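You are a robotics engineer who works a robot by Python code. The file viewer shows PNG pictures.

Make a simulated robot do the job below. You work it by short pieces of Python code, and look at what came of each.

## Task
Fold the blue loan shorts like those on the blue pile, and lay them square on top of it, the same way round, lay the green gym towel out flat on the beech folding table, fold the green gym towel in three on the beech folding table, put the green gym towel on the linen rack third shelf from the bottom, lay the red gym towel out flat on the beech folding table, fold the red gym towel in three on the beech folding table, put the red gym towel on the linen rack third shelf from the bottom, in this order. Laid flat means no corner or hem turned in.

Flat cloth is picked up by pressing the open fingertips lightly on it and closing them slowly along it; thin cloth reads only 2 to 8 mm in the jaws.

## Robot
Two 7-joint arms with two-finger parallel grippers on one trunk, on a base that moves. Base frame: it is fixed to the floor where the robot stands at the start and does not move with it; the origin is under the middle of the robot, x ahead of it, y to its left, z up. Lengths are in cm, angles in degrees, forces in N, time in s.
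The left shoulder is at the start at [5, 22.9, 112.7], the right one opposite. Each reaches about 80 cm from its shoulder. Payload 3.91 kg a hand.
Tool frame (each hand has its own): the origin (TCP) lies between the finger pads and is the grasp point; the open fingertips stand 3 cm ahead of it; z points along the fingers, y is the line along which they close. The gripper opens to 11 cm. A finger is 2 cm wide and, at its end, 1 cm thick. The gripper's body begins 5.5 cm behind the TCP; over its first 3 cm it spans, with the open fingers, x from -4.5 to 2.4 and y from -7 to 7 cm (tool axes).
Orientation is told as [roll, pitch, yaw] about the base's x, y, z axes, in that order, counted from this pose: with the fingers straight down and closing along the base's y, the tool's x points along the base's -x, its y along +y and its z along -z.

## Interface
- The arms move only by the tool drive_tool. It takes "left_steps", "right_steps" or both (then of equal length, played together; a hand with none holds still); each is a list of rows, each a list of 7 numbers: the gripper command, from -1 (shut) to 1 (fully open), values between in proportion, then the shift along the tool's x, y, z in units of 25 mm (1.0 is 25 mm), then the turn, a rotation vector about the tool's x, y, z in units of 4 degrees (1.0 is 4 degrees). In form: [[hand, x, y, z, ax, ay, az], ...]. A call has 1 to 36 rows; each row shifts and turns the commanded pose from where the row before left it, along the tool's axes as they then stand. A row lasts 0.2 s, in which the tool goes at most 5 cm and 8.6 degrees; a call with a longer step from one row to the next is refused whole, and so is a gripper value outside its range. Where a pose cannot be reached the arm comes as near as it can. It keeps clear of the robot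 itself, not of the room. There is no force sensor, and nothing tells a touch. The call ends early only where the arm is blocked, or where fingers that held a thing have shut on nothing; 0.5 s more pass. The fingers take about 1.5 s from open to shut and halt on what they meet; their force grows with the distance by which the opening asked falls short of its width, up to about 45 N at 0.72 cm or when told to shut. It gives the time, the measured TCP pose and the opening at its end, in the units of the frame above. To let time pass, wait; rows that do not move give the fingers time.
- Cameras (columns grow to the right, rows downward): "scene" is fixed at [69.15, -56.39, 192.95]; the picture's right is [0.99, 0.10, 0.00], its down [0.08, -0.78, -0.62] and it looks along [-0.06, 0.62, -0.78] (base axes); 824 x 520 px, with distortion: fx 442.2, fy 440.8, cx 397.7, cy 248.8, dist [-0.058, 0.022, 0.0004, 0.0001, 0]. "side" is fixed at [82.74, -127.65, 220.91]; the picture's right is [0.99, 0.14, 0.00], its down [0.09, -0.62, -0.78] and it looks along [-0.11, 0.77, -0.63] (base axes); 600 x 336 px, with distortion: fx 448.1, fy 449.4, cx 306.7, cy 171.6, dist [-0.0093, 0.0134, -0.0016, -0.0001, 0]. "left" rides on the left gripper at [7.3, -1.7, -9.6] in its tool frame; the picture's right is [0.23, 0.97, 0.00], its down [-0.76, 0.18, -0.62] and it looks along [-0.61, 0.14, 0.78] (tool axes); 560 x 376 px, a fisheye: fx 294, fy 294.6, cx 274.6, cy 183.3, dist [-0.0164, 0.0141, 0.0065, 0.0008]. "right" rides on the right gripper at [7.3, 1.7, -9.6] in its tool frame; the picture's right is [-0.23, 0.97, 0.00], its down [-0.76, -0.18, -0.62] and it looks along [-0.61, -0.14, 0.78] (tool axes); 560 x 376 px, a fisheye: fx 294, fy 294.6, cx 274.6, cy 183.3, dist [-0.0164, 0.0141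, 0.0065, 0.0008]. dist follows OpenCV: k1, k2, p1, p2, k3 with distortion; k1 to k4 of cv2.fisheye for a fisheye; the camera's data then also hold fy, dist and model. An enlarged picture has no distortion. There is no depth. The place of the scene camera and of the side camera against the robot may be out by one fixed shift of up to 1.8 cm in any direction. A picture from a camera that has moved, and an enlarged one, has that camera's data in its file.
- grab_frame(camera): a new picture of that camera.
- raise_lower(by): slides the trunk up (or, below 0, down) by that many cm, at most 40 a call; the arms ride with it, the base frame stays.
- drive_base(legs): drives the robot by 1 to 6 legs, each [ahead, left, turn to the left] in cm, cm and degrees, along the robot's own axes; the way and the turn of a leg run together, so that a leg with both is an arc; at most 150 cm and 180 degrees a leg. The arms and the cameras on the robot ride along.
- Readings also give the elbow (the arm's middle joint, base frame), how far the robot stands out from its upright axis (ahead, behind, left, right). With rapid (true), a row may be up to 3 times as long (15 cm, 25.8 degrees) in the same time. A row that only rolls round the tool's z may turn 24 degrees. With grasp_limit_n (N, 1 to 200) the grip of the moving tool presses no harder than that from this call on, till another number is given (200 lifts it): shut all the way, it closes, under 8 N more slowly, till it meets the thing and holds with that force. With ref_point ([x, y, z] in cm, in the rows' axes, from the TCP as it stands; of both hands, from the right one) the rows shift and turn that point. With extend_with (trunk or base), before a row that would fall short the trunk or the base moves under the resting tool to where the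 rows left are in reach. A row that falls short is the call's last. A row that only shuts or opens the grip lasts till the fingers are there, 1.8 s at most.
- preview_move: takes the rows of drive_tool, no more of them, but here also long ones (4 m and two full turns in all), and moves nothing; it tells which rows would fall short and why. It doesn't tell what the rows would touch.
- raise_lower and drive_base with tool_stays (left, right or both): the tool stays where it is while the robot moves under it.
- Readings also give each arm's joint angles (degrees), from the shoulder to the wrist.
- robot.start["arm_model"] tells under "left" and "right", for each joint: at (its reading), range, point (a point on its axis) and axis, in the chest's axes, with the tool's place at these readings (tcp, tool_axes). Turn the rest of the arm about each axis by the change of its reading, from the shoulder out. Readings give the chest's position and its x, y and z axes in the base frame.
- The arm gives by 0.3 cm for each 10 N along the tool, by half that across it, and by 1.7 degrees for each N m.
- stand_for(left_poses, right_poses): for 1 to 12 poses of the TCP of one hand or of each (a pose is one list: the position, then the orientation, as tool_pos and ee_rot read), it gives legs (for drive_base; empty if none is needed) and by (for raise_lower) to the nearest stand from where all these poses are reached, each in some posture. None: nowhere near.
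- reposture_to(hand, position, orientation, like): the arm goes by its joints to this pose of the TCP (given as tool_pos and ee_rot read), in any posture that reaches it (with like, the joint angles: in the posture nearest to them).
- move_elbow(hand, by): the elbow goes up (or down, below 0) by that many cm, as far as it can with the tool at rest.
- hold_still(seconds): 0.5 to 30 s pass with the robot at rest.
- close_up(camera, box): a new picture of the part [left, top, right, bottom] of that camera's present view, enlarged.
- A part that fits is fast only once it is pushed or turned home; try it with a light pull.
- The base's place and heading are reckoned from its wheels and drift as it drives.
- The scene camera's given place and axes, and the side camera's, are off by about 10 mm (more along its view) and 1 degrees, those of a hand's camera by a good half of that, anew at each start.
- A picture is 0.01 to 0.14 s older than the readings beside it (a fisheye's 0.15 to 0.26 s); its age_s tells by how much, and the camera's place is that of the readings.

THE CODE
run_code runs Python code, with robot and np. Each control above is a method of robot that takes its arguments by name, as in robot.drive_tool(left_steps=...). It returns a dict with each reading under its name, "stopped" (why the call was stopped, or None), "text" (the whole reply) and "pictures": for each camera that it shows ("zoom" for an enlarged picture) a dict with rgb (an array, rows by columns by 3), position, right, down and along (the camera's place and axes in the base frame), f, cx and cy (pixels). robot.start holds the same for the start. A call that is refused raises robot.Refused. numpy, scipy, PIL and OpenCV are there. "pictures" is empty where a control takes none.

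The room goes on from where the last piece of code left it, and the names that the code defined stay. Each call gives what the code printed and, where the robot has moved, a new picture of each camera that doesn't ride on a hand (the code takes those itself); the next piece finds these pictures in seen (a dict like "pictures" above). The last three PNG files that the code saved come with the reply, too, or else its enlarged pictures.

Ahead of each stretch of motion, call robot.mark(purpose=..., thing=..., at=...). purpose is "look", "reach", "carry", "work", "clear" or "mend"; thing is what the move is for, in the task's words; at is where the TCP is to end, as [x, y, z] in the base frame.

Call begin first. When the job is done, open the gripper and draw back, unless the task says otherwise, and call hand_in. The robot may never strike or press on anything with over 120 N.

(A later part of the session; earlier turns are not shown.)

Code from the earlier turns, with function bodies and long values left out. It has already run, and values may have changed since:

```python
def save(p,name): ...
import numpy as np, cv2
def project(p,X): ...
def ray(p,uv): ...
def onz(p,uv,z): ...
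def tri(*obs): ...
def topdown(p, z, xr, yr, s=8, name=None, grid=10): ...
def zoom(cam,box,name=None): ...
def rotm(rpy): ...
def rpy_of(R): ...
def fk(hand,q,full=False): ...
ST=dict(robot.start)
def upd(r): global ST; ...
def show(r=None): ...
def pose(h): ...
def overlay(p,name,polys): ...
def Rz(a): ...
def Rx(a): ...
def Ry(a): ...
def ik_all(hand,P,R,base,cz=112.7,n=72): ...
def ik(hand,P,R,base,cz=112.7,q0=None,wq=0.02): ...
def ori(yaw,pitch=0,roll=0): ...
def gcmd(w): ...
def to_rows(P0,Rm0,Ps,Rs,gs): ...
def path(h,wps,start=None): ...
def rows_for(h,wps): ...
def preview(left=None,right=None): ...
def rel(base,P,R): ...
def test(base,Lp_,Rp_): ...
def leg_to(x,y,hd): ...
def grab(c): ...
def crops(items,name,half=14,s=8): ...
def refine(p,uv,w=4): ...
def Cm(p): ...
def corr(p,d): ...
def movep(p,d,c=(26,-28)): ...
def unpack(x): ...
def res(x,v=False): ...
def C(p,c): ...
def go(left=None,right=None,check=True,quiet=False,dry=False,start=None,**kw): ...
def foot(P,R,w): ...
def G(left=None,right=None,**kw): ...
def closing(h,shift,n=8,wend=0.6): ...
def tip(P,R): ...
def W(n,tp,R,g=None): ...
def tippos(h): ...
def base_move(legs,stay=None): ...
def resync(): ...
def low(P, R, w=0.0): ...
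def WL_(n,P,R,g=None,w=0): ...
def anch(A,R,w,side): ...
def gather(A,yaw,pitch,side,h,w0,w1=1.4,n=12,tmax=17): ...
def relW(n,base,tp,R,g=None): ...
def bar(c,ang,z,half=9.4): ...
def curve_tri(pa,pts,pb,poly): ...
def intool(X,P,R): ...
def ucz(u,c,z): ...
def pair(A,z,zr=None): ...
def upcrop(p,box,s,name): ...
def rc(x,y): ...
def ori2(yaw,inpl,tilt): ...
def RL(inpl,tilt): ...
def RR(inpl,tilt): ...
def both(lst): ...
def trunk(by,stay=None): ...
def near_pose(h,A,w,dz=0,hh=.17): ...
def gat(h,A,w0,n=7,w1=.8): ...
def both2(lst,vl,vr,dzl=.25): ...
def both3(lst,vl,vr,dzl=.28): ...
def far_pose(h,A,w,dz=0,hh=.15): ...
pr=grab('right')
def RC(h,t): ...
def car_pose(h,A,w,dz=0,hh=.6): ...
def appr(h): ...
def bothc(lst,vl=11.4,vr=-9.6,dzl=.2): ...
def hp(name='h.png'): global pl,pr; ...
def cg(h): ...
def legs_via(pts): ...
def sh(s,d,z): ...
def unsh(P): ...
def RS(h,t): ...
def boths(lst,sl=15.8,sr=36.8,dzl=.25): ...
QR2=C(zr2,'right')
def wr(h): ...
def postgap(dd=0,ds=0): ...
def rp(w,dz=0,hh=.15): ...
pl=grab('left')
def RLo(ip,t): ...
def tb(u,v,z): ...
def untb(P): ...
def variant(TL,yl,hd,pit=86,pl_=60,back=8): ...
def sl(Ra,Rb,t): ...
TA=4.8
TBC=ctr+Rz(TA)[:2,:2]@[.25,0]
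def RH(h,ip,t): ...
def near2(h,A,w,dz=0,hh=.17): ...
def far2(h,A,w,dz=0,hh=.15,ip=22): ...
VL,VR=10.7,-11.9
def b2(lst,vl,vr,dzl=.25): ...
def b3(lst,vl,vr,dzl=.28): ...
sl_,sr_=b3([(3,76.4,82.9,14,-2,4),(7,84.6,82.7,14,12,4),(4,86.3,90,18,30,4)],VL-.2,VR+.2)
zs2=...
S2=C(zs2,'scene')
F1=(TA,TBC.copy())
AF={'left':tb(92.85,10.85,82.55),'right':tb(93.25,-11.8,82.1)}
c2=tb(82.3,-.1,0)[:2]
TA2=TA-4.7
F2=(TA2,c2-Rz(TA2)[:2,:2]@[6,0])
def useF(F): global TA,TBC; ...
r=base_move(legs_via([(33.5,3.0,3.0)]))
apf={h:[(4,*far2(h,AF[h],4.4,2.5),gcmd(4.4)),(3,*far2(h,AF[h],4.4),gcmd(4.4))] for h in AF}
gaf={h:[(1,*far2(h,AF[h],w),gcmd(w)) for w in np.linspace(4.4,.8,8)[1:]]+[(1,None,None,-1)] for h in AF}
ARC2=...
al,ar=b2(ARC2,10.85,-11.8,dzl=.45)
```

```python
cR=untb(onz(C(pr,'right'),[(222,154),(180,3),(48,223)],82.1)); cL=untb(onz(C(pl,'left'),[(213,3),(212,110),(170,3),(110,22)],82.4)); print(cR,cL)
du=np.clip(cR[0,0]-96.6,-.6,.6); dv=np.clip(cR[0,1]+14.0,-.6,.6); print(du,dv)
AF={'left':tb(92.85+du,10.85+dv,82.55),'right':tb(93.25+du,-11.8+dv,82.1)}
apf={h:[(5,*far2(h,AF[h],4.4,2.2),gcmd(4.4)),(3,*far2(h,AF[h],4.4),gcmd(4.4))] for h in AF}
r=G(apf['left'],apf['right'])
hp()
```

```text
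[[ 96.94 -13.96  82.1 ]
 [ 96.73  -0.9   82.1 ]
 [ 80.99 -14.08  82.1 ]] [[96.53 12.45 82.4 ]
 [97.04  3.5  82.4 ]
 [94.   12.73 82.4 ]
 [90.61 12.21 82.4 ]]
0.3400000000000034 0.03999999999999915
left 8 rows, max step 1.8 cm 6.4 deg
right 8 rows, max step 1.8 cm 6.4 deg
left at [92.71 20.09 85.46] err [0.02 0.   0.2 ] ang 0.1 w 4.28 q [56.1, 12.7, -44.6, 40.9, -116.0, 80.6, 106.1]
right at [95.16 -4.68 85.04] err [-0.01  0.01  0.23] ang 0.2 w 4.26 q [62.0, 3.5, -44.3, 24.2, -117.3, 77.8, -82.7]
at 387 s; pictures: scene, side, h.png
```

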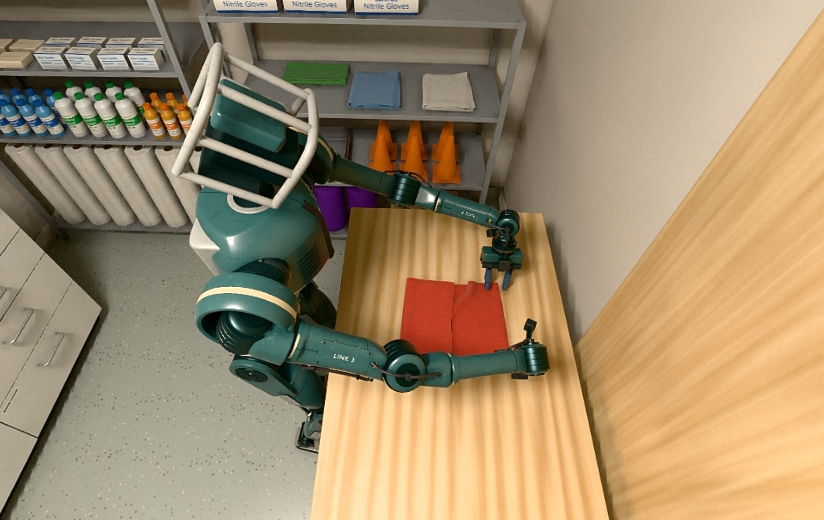

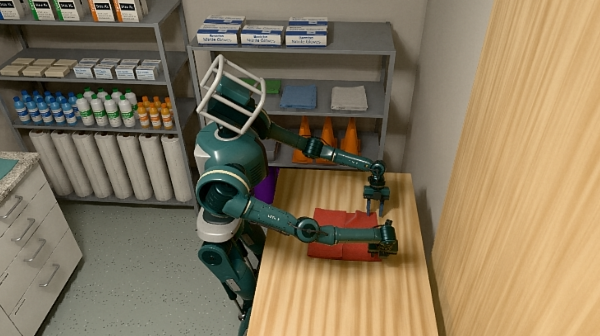

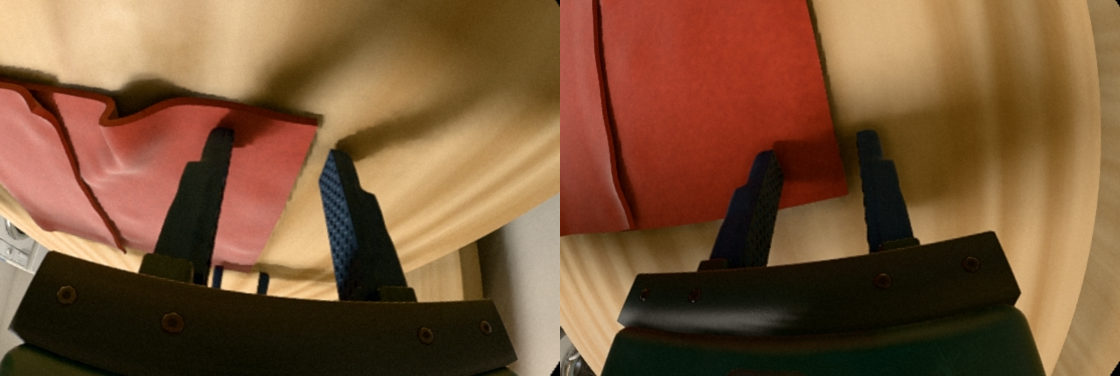

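```python
gaf={h:[(1,*far2(h,AF[h],w),gcmd(w)) for w in np.linspace(4.4,.8,8)[1:]]+[(1,None,None,-1)] for h in AF}
r=G(gaf['left'],gaf['right'])
hp()
```

```text
left 8 rows, max step 0.2 cm 1.2 deg
right 8 rows, max step 0.2 cm 1.2 deg
left at [91.05 19.96 85.41] err [-0.05  0.01  0.14] ang 0.3 w 0.4 q [55.0, 13.7, -44.6, 43.4, -114.8, 84.2, 108.6]
right at [93.67 -4.77 85.06] err [0.09 0.05 0.24] ang 0.3 w 0.42 q [61.2, 4.3, -44.6, 26.1, -116.3, 81.9, -80.6]
at 389 s; pictures: scene, side, h.png
```

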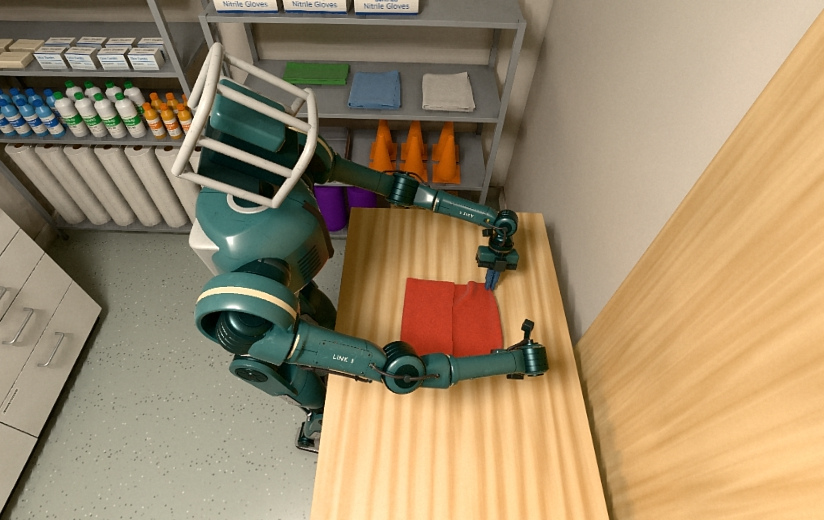

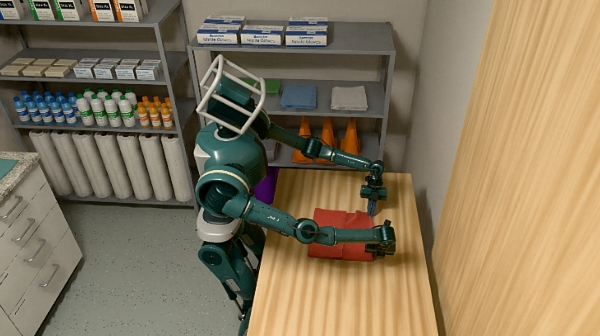

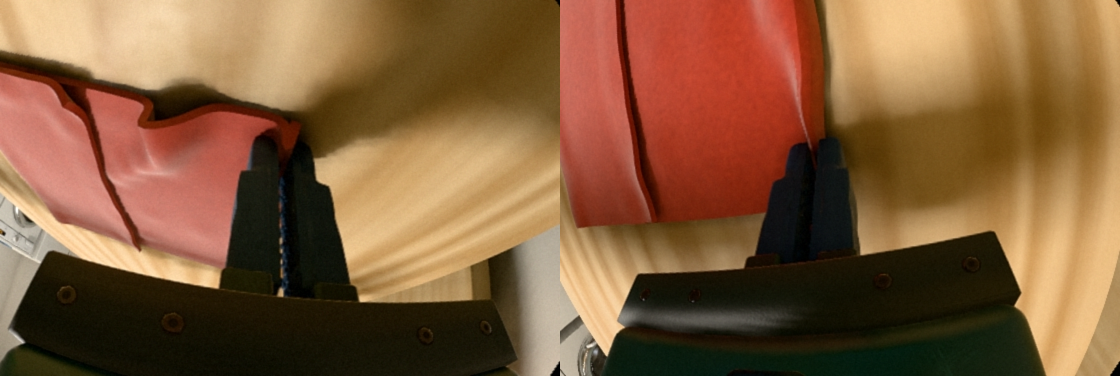

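```python
useF(F2); print(untb(tippos('left')),untb(tippos('right')))
ARC2=[(4,92.0,86.6,22,-4),(3,88.0,90.4,20,-8),(3,82.4,91.8,18,-2),(3,76.9,90.4,16,8),(3,72.7,87.1,14,16),(3,71.2,84.2,14,20)]
al,ar=b2(ARC2,10.8,-11.8,dzl=.4)
robot.mark(purpose='work',thing='red gym towel',at=[float(x) for x in al[-1][1]])
r=G(al,ar)
if r:
    hp()
    zs2=zoom('scene',(360,260,530,390),'z1.png')
```

```text
[[91.35 11.88 82.51]] [[ 93.6  -10.66  82.06]]
left 19 rows, max step 2.1 cm 3.4 deg
right 19 rows, max step 2.1 cm 3.4 deg
left at [69.77 18.39 87.38] err [ 0.01 -0.03  0.04] ang 0.3 w 0.38 q [19.0, 43.5, -48.5, 125.1, -144.8, 76.9, 143.6]
right at [69.76 -5.65 86.92] err [-0.04 -0.02 -0.02] ang 0.2 w 0.4 q [18.5, 37.5, -52.1, 125.7, -153.2, 81.5, -27.9]
at 394 s; pictures: scene, side, h.png, z1.png
```

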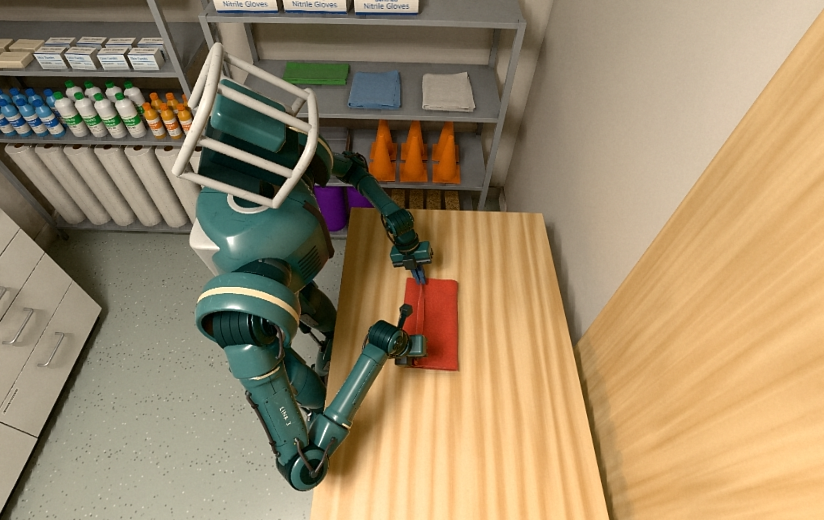

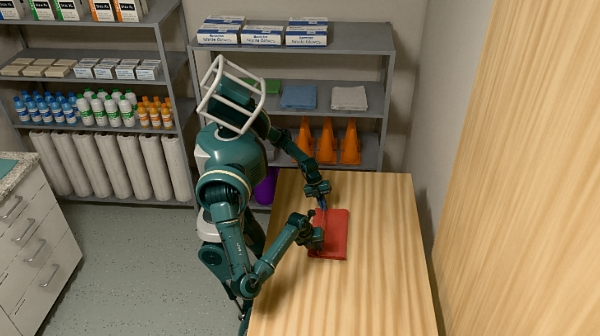

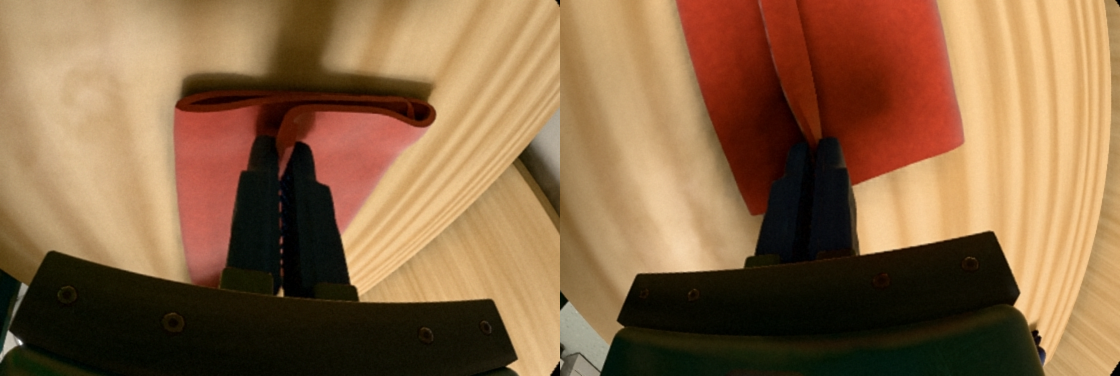

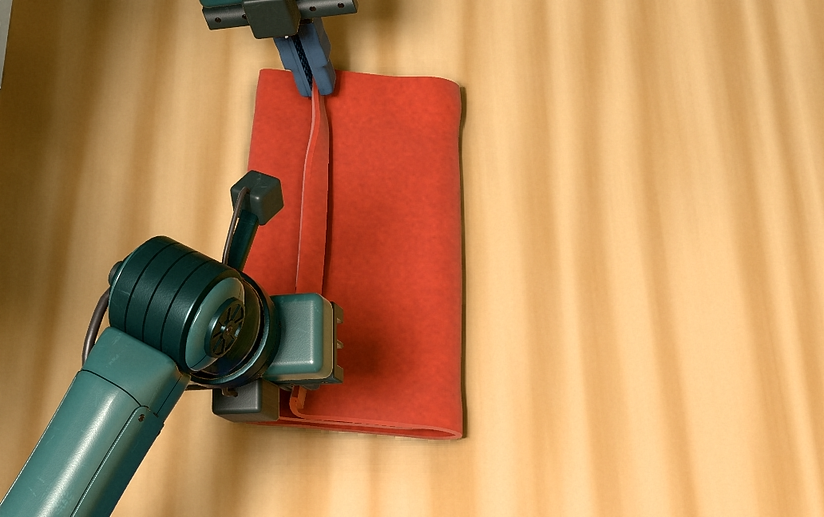

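```python
S2=C(zs2,'scene'); print(untb(onz(S2,[(261,71),(246,190),(460,88),(461,260),(463,435)],82.4)))
sl_,sr_=b3([(3,71.6,83.55,14,4,4),(7,64.2,83.4,14,-10,4),(4,65,90,14,-3,5)],10.7,-11.7,dzl=.55)
robot.mark(purpose='clear',thing='red gym towel',at=[float(x) for x in sl_[-1][1]])
r=G(sl_,sr_)
if r:
    hp()
    zs2=zoom('scene',(360,260,530,390),'z1.png')
```

```text
[[ 66.76  13.85  82.4 ]
 [ 66.52   3.33  82.4 ]
 [ 81.93  13.83  82.4 ]
 [ 82.16  -0.81  82.4 ]
 [ 82.43 -13.78  82.4 ]]
left 14 rows, max step 2.2 cm 5.3 deg
right 14 rows, max step 2.2 cm 5.3 deg
left at [64.76 18.3  93.85] err [ 0.05 -0.01 -0.02] ang 0.1 w 5.04 q [28.2, 40.6, -42.9, 128.3, -116.7, 101.7, 151.6]
right at [64.68 -5.58 93.32] err [-0.07 -0.04  0.  ] ang 0.1 w 5.09 q [30.2, 36.6, -49.6, 129.6, -121.3, 100.8, -17.2]
at 398 s; pictures: scene, side, h.png, z1.png
```

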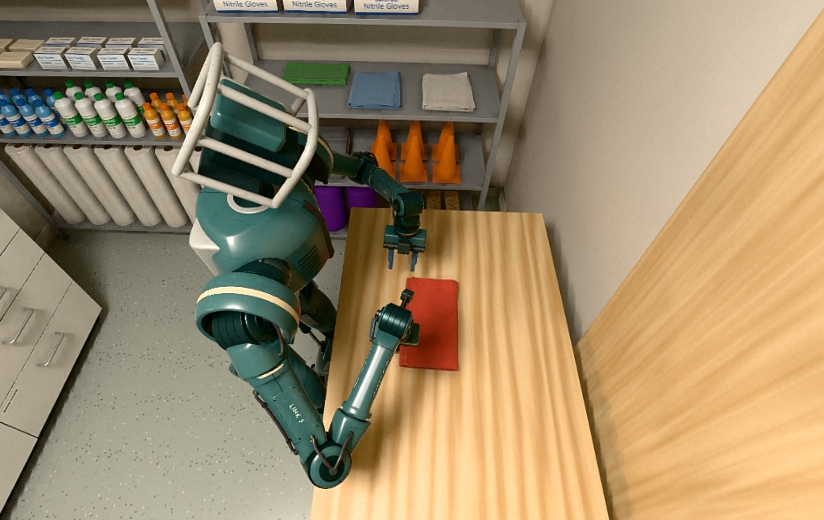

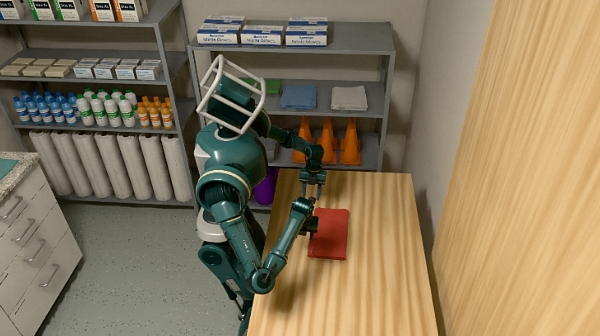

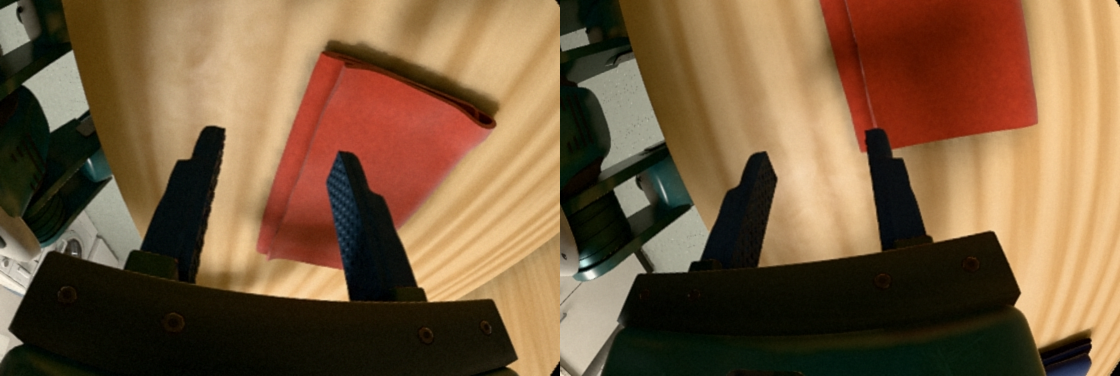

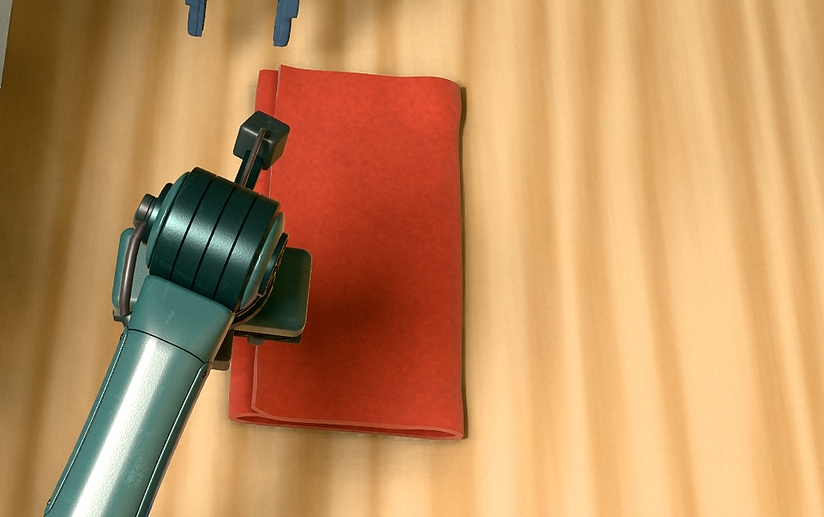

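```python
r=robot.hold_still(seconds=1.0); upd(r)
S2=C(zs2,'scene'); print(untb(onz(S2,[(260,71),(230,417),(281,67),(252,408),(460,88),(463,435)],82.4)))
print('R',untb(onz(C(pr,'right'),[(478,124),(460,3),(302,150)],82.3)),'L',untb(onz(C(pl,'left'),[(496,124),(322,54)],82.6)))
IPC={'left':8,'right':14}
def RC(h,t): return RH(h,IPC[h],t)
def car_pose(h,A,w,dz=0,hh=.62):
    t=min(np.degrees(np.arcsin(hh/(w+1))),12); R=RC(h,-t)
    return anch(A+[0,0,dz],R,w,-1),R
AC={'left':tb(77.6,9.4,82.95),'right':tb(77.8,-10.65,82.62)}
def appr(h):
    return [(6,*car_pose(h,AC[h]+[-.5,0,0],5.6,4),gcmd(5.6)),(3,*car_pose(h,AC[h],5.6,.8),gcmd(5.6)),(2,*car_pose(h,AC[h],5.6,0),gcmd(5.6))]
l,r_=bothc([(3,77.8,86.5,-4),(4,76,93,8),(5,78,102,24)],vl=9.4,vr=-10.65,dzl=.35)
G(appr('left')+l,appr('right')+r_,dry=True)
```

```text
[[ 66.68  13.84  82.4 ]
 [ 66.97 -14.06  82.4 ]
 [ 68.25  14.38  82.4 ]
 [ 68.37 -13.28  82.4 ]
 [ 81.93  13.83  82.4 ]
 [ 82.43 -13.78  82.4 ]]
R [[ 82.06 -14.4   82.3 ]
 [ 81.23  -4.36  82.3 ]
 [ 66.58 -14.43  82.3 ]] L [[82.45 12.24 82.6 ]
 [66.66 12.37 82.6 ]]
left 23 rows, max step 3.9 cm 3.2 deg
right 23 rows, max step 4.0 cm 3.2 deg
every row is in reach
at 399 s; pictures: scene, side
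```

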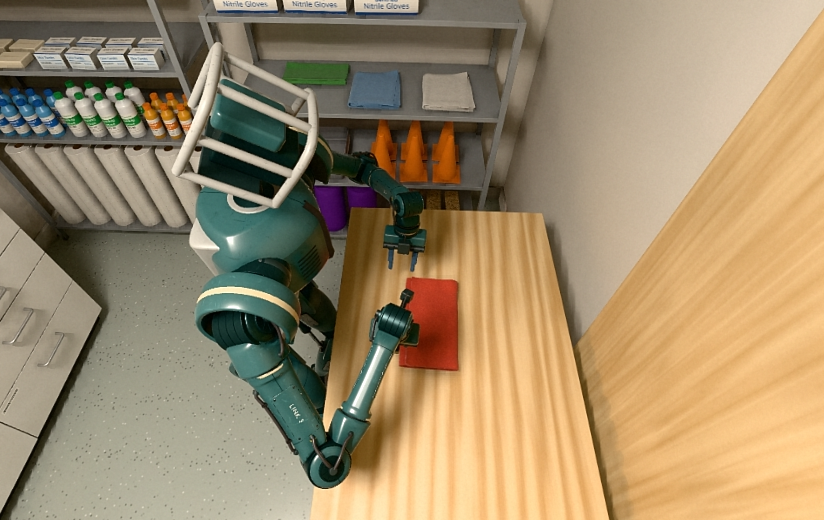

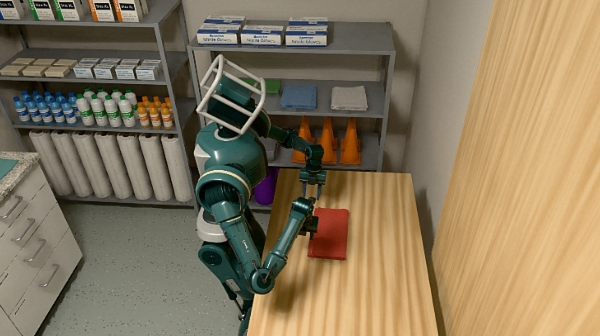

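```python
AC={'left':tb(77.7,9.2,82.95),'right':tb(77.8,-11.0,82.62)}
robot.mark(purpose='reach',thing='red gym towel',at=[float(x) for x in appr('left')[-1][1]])
r=G(appr('left'),appr('right'))
hp()
```

```text
left 11 rows, max step 4.0 cm 1.1 deg
right 11 rows, max step 4.0 cm 0.4 deg
left at [80.38 16.54 85.82] err [0.06 0.01 0.18] ang 0.3 w 5.64 q [44.0, 22.2, -52.7, 82.2, -124.4, 95.1, 131.6]
right at [80.38 -4.85 85.42] err [-0.08 -0.04  0.17] ang 0.2 w 5.49 q [41.4, 24.6, -52.1, 85.4, -120.5, 89.6, -42.9]
at 401 s; pictures: scene, side, h.png
```

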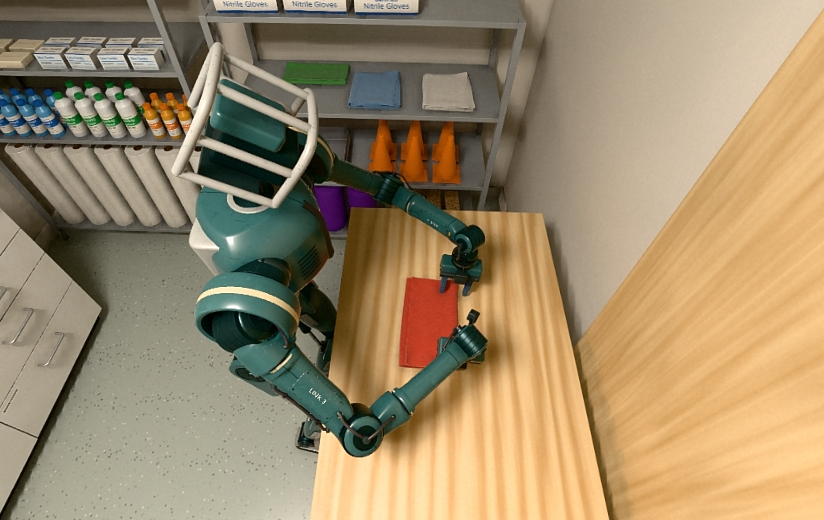

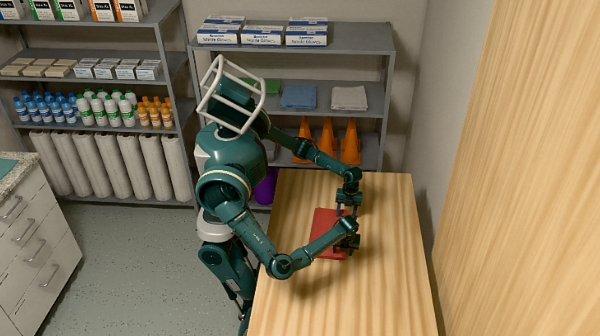

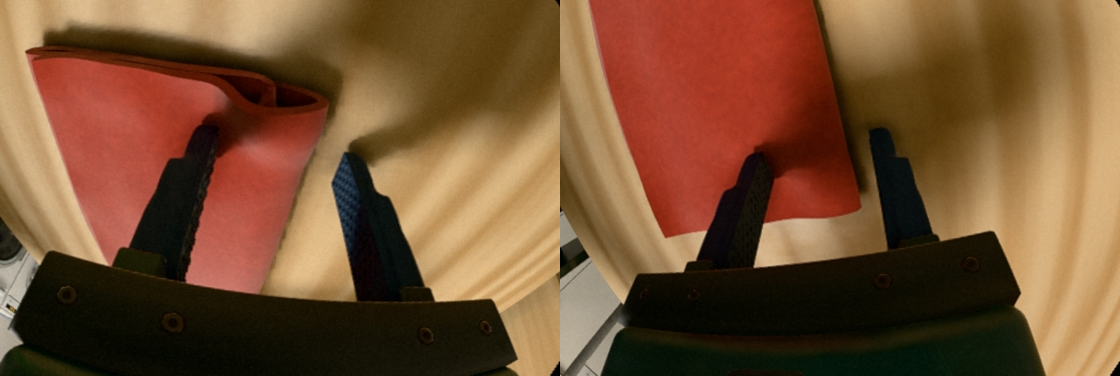

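```python
def cg(h): return [(1,*car_pose(h,AC[h],w,dz=.1 if w<3 else 0),gcmd(w)) for w in np.linspace(5.6,1.7,9)[1:]]+[(1,None,None,-1)]
r=G(cg('left'),cg('right'))
hp()
```

```text
left 9 rows, max step 0.2 cm 1.5 deg
right 9 rows, max step 0.2 cm 1.5 deg
left at [78.72 16.42 86.08] err [ 0.01 -0.11  0.3 ] ang 0.6 w 0.82 q [44.1, 21.5, -52.2, 80.8, -120.3, 99.7, 132.4]
right at [78.75 -4.74 85.67] err [-0.08  0.07  0.28] ang 0.3 w 0.84 q [41.7, 24.0, -51.7, 84.0, -116.0, 93.7, -41.9]
at 404 s; pictures: scene, side, h.png
```

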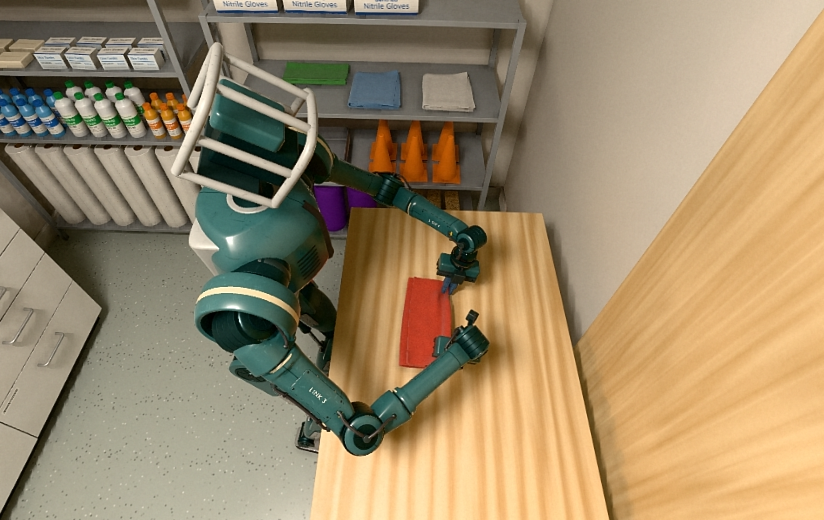

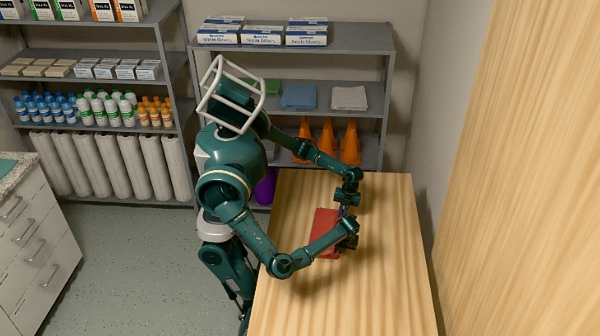

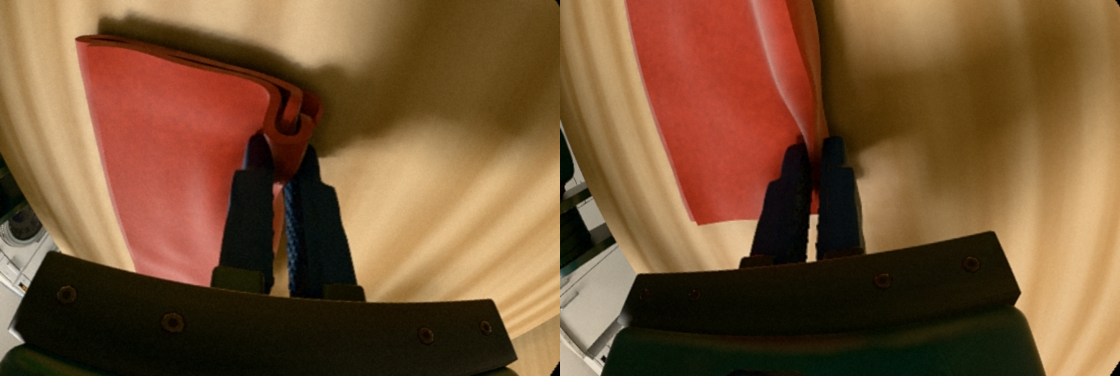

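```python
l,r_=bothc([(3,78,86.6,-4),(4,75.5,93,8),(6,77,103,27)],vl=9.2,vr=-11.0,dzl=.35)
robot.mark(purpose='carry',thing='red gym towel',at=[float(x) for x in l[-1][1]])
r=G(l,r_)
if r:
    hp()
    zd=zoom('side',(270,160,400,280),'z2.png')
    print(ST['left_elbow'],ST['right_elbow'])
```

```text
left 13 rows, max step 1.9 cm 3.2 deg
right 13 rows, max step 1.9 cm 3.2 deg
left at [ 75.22  16.52 106.  ] err [ 0.01 -0.    0.  ] ang 0.2 w 0.72 q [49.6, 33.0, -45.7, 128.9, -131.7, 106.5, 151.9]
right at [ 75.24  -4.71 105.6 ] err [-0.03  0.11  0.01] ang 0.3 w 0.72 q [50.9, 34.9, -49.8, 131.0, -130.9, 101.0, -19.5]
[58.11, 42.9, 106.49] [61.79, -34.89, 107.2]
at 408 s; pictures: scene, side, h.png, z2.png
```

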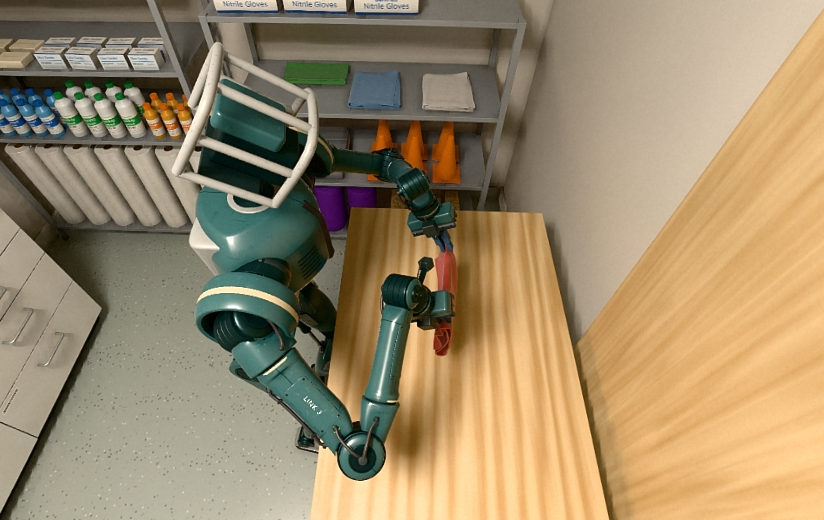

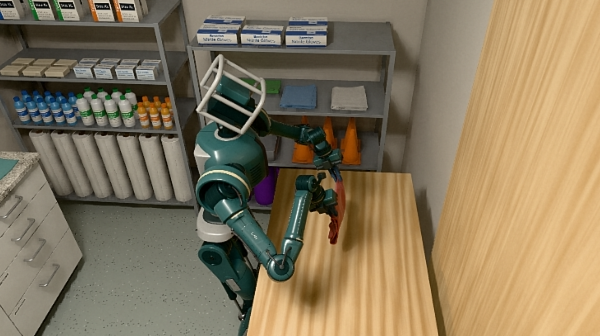

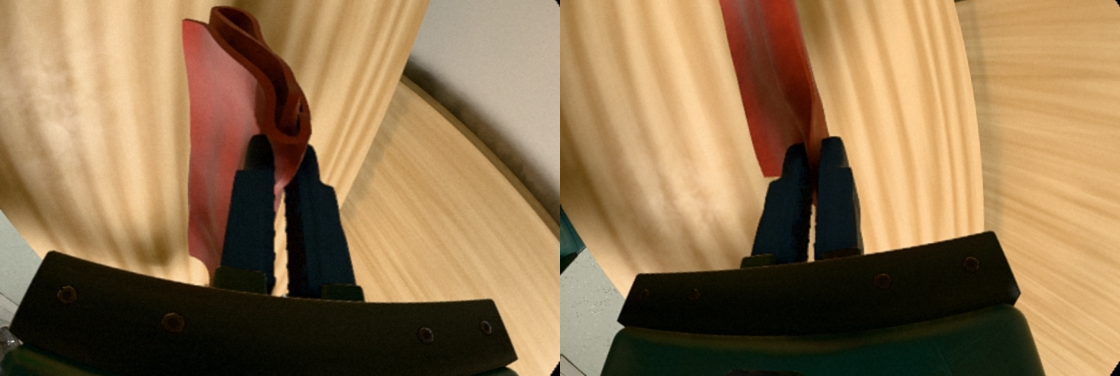

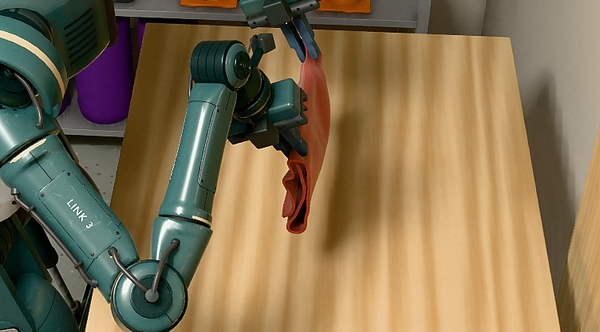

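```python
lg=legs_via([(11,10,45),(14.2,37,94.5)]); print(lg)
robot.mark(purpose='carry',thing='red gym towel',at=[1,78,106])
r=base_move(lg)
print(unsh(tippos('left')),unsh(tippos('right')),unsh(ST['left_elbow']))
hp()
zl=zoom('left',(200,0,560,300),'z1.png')
zr_=zoom('right',(230,0,560,300),'z2.png')
```

```text
[[-18.40051843830832, 15.662940730372835, 42.30000000000001], [27.27923196116033, 6.544591489570848, 49.5]]
base [14.2, 36.84, 97.0] stopped None t 412.9 L [-2.42, 77.08, 106.08] R [18.76, 78.62, 105.63] 0.7 0.7
[[  7.98 -11.72 103.43]] [[ 28.09 -11.89 103.04]] [[-19.05 -29.88 106.51]]
at 414 s; pictures: scene, side, h.png, z1.png, z2.png
```

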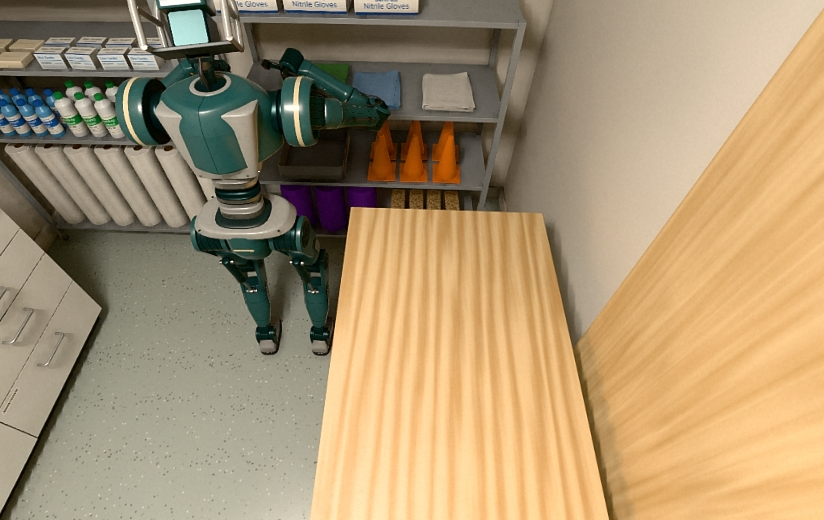

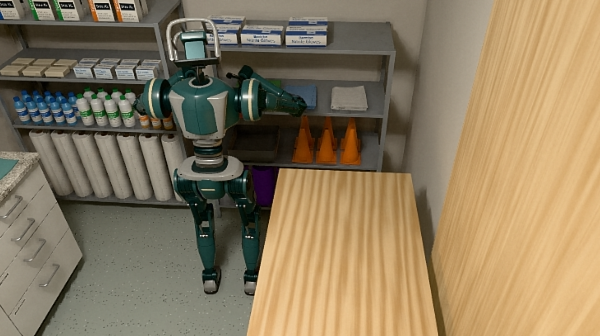

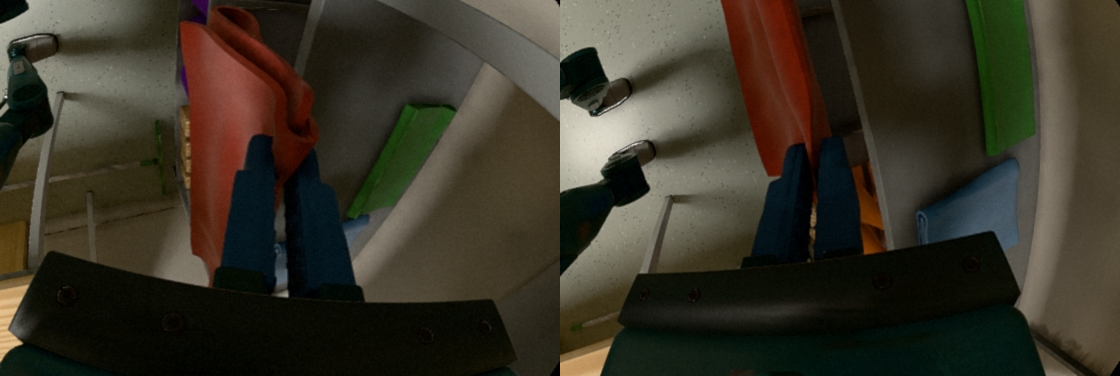

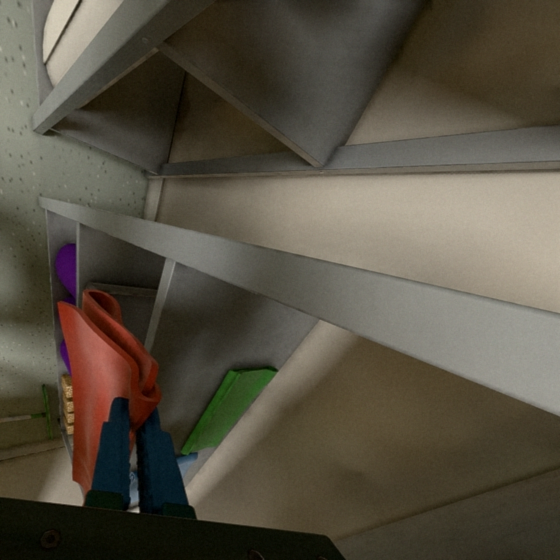

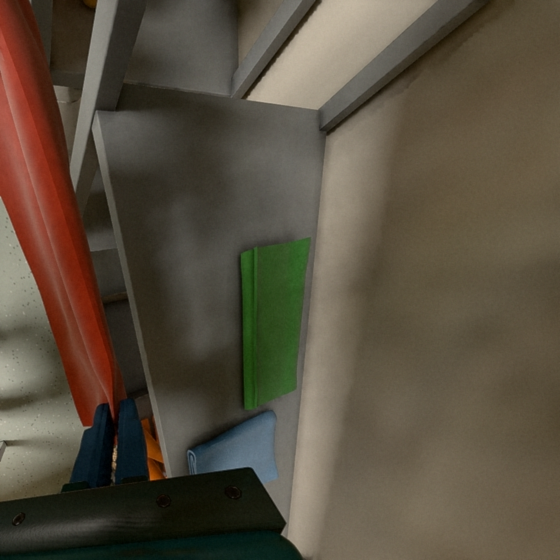

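```python
QR=C(zr_,'right'); QL=C(zl,'left')
print('R',unsh(onz(QR,[(98,111),(135,325),(170,470),(241,253),(245,408),(189,450),(319,131)],87.4)).tolist())
print('R old',unsh(onz(QR2,[(87,8),(122,200),(175,470),(199,430),(357,42)],87.4)).tolist())
print('L',unsh(onz(QL,[(176,262),(151,350),(228,371),(183,452)],87.7)).tolist())
```

```text
R [[1.26, -0.78, 87.4], [21.62, -1.35, 87.4], [48.41, 0.06, 87.4], [15.02, 19.71, 87.4], [42.29, 20.78, 87.4], [45.97, 5.13, 87.4], [1.0, 36.57, 87.4]]
R old [[0.53, -0.84, 87.4], [13.54, -1.07, 87.4], [50.97, -1.0, 87.4], [45.14, 5.13, 87.4], [-0.0, 36.61, 87.4]]
L [[1.49, 0.05, 87.7], [11.75, 0.13, 87.7], [16.64, 21.25, 87.7], [45.91, 23.83, 87.7]]
at 414 s; pictures: none, as the robot has not moved
```

```python
SA=5.1
l,r_=boths([(7,-2,103,38),(3,1.6,99.6,42),(3,7,95.3,42),(4,13.0,90.5,42)],17.7,37.9,dzl=.55)
robot.mark(purpose='carry',thing='red gym towel',at=[float(x) for x in l[-1][1]])
r=G(l,r_)
if r:
    print(postgap(0,-.9))
    hp()
    zs=zoom('scene',(240,40,400,140),'z3.png')
```

```text
left 17 rows, max step 2.7 cm 1.6 deg
right 17 rows, max step 2.8 cm 1.6 deg
left at [  5.3  101.99  93.22] err [ 0.06 -0.01 -0.04] ang 0.5 w 0.7 q [56.8, 5.7, -60.5, 61.9, -155.5, 58.7, 137.0]
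right at [ 26.42 104.02  92.6 ] err [-0.07  0.08 -0.06] ang 0.2 w 0.7 q [48.1, 32.4, -50.0, 75.7, -136.4, 50.5, -60.9]
(10.9, 'at frac', 0.73, array([ -6. , -24. , 106.7]), array([ 13.8,  -1.5, 107.3]))
at 417 s; pictures: scene, side, h.png, z3.png
```

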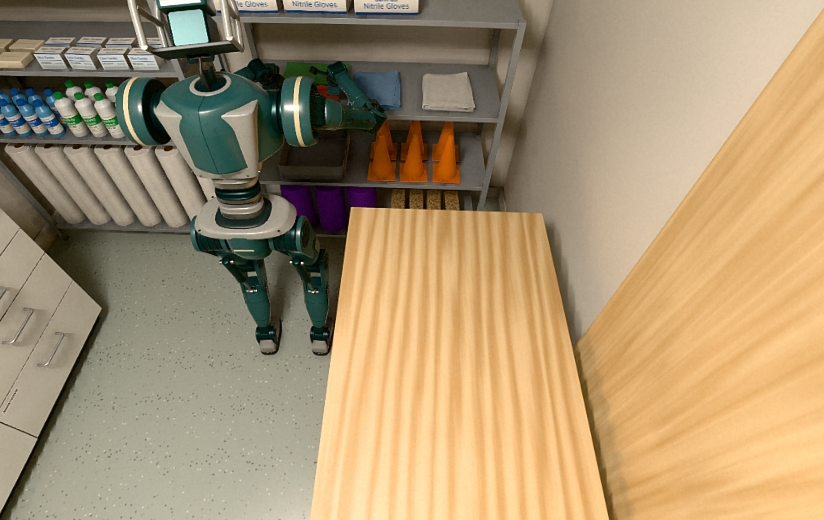

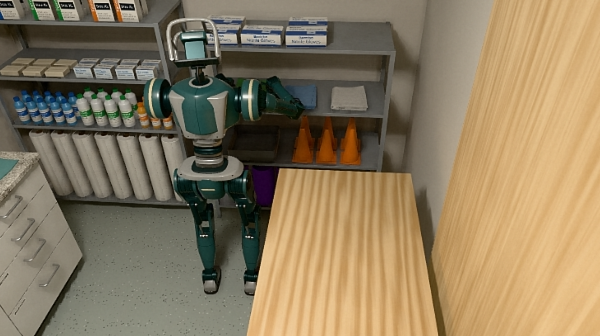

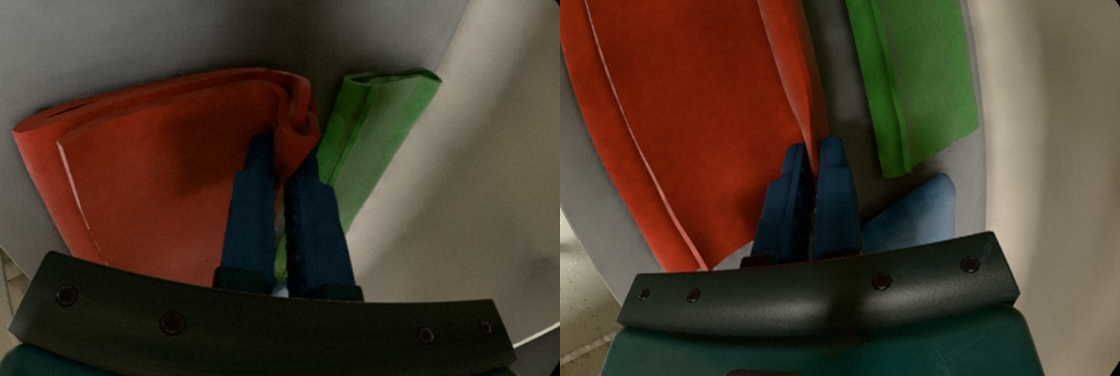

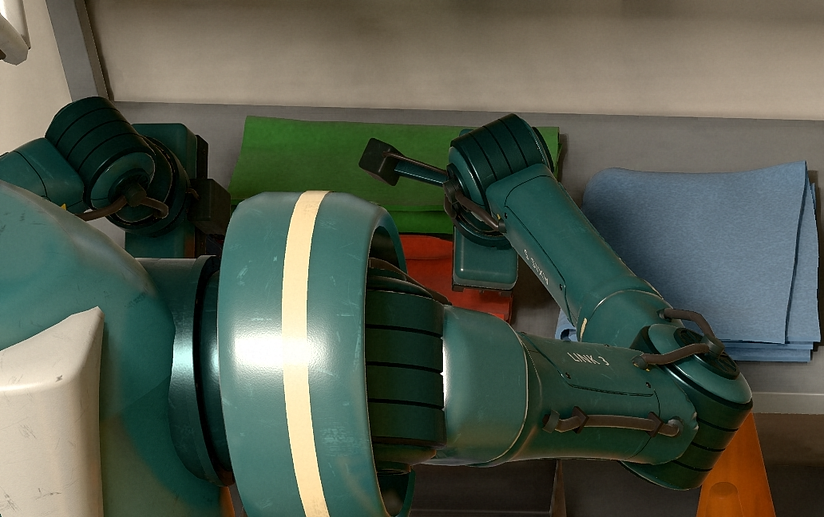

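```python
qr=C(pr,'right'); ql=C(pl,'left')
print('red near R',unsh(onz(qr,[(3,62),(50,188),(103,270)],88.1)).tolist())
print('shelf edge R',unsh(onz(qr,[(2,212),(38,274)],87.6)).tolist())
print('green near R',unsh(onz(qr,[(287,5),(325,175)],88.0)).tolist())
print('red near L',unsh(onz(ql,[(13,132),(45,205),(67,250)],88.7)).tolist(),'green L',unsh(onz(ql,[(343,80)],88.6)).tolist())
```

```text
red near R [[29.09, 2.77, 88.1], [35.4, 2.93, 88.1], [40.49, 3.4, 88.1]]
shelf edge R [[35.43, -0.07, 87.6], [39.16, -0.08, 87.6]]
green near R [[29.51, 19.52, 88.0], [42.23, 19.93, 88.0]]
red near L [[14.33, 3.1, 88.7], [17.7, 3.05, 88.7], [20.81, 2.87, 88.7]] green L [[16.03, 19.69, 88.6]]
at 417 s; pictures: none, as the robot has not moved
```

```python
l,r_=boths([(3,13.0,90.4,42,gcmd(2)),(3,13.1,90.7,42,gcmd(3.8)),(4,12.5,95,42,gcmd(4.5))],17.7,37.9,dzl=.65)
robot.mark(purpose='clear',thing='red gym towel',at=[float(x) for x in l[-1][1]])
r=G(l,r_)
if r:
    hp()
    zl=zoom('left',(20,0,460,300),'z1.png')
```

```text
left 10 rows, max step 1.6 cm 0.0 deg
right 10 rows, max step 1.6 cm 0.0 deg
left at [  5.2  101.59  97.85] err [-0.08  0.08 -0.01] ang 0.2 w 4.5 q [59.9, 7.6, -60.0, 68.2, -153.4, 65.1, 138.2]
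right at [ 26.5  103.55  97.15] err [-0.03  0.11 -0.01] ang 0.1 w 4.48 q [50.9, 34.7, -49.0, 81.4, -134.9, 56.7, -58.8]
at 420 s; pictures: scene, side, h.png, z1.png
```

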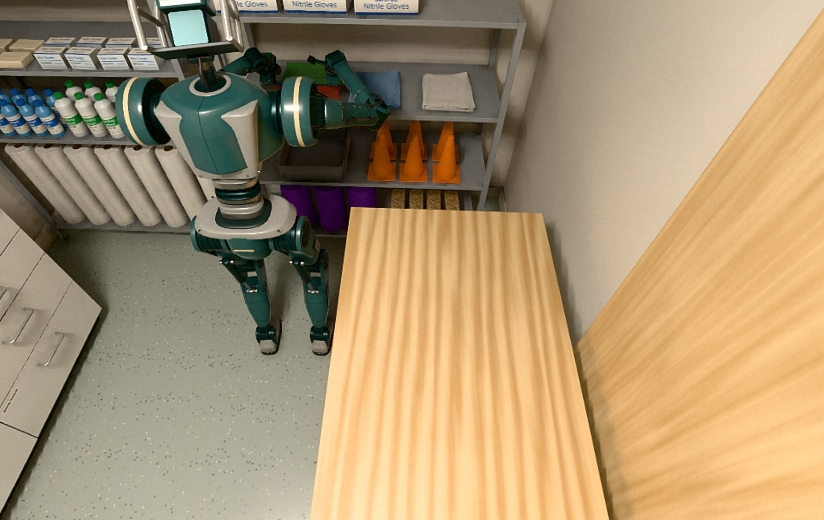

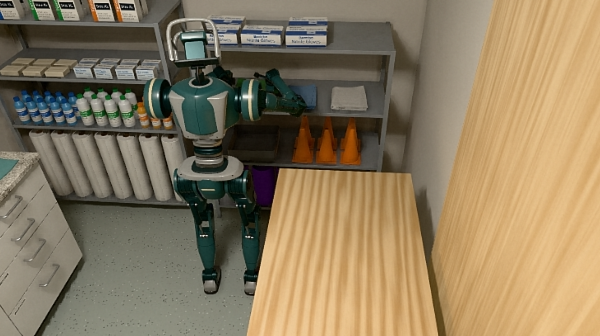

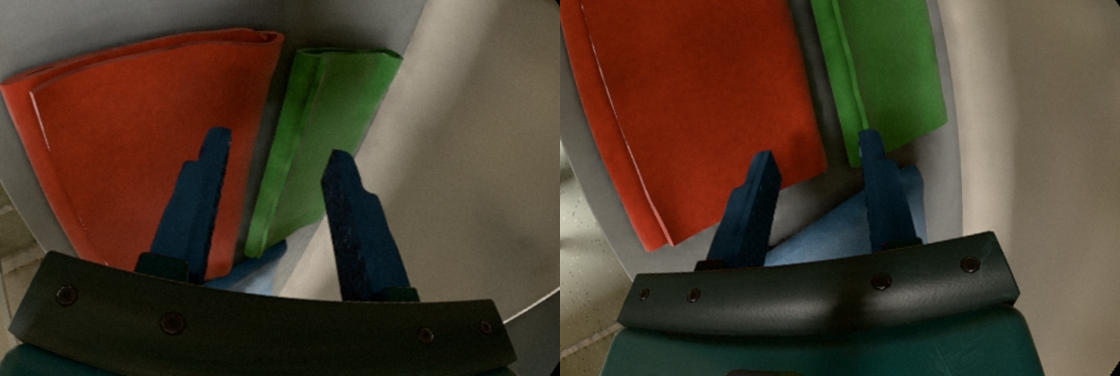

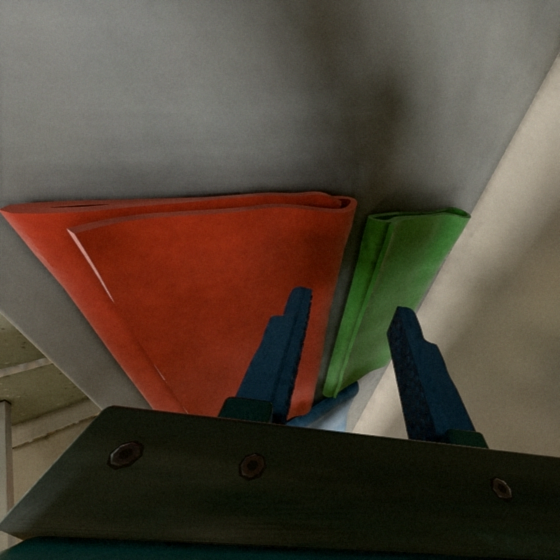

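```python
robot.mark(purpose='clear',thing='red gym towel',at=[5,66,98])
r=base_move(legs_via([(14,1,97)]))
zG=zoom('scene',(240,45,420,130),'z1.png')
hp()
zd=zoom('side',(225,65,335,125),'z2.png')
```

```text
base [13.56, -0.2, 97.0] stopped None t 422.5 L [4.97, 64.96, 97.85] R [26.3, 66.88, 97.14] 4.5 4.48
at 422 s; pictures: scene, side, z1.png, h.png, z2.png
```

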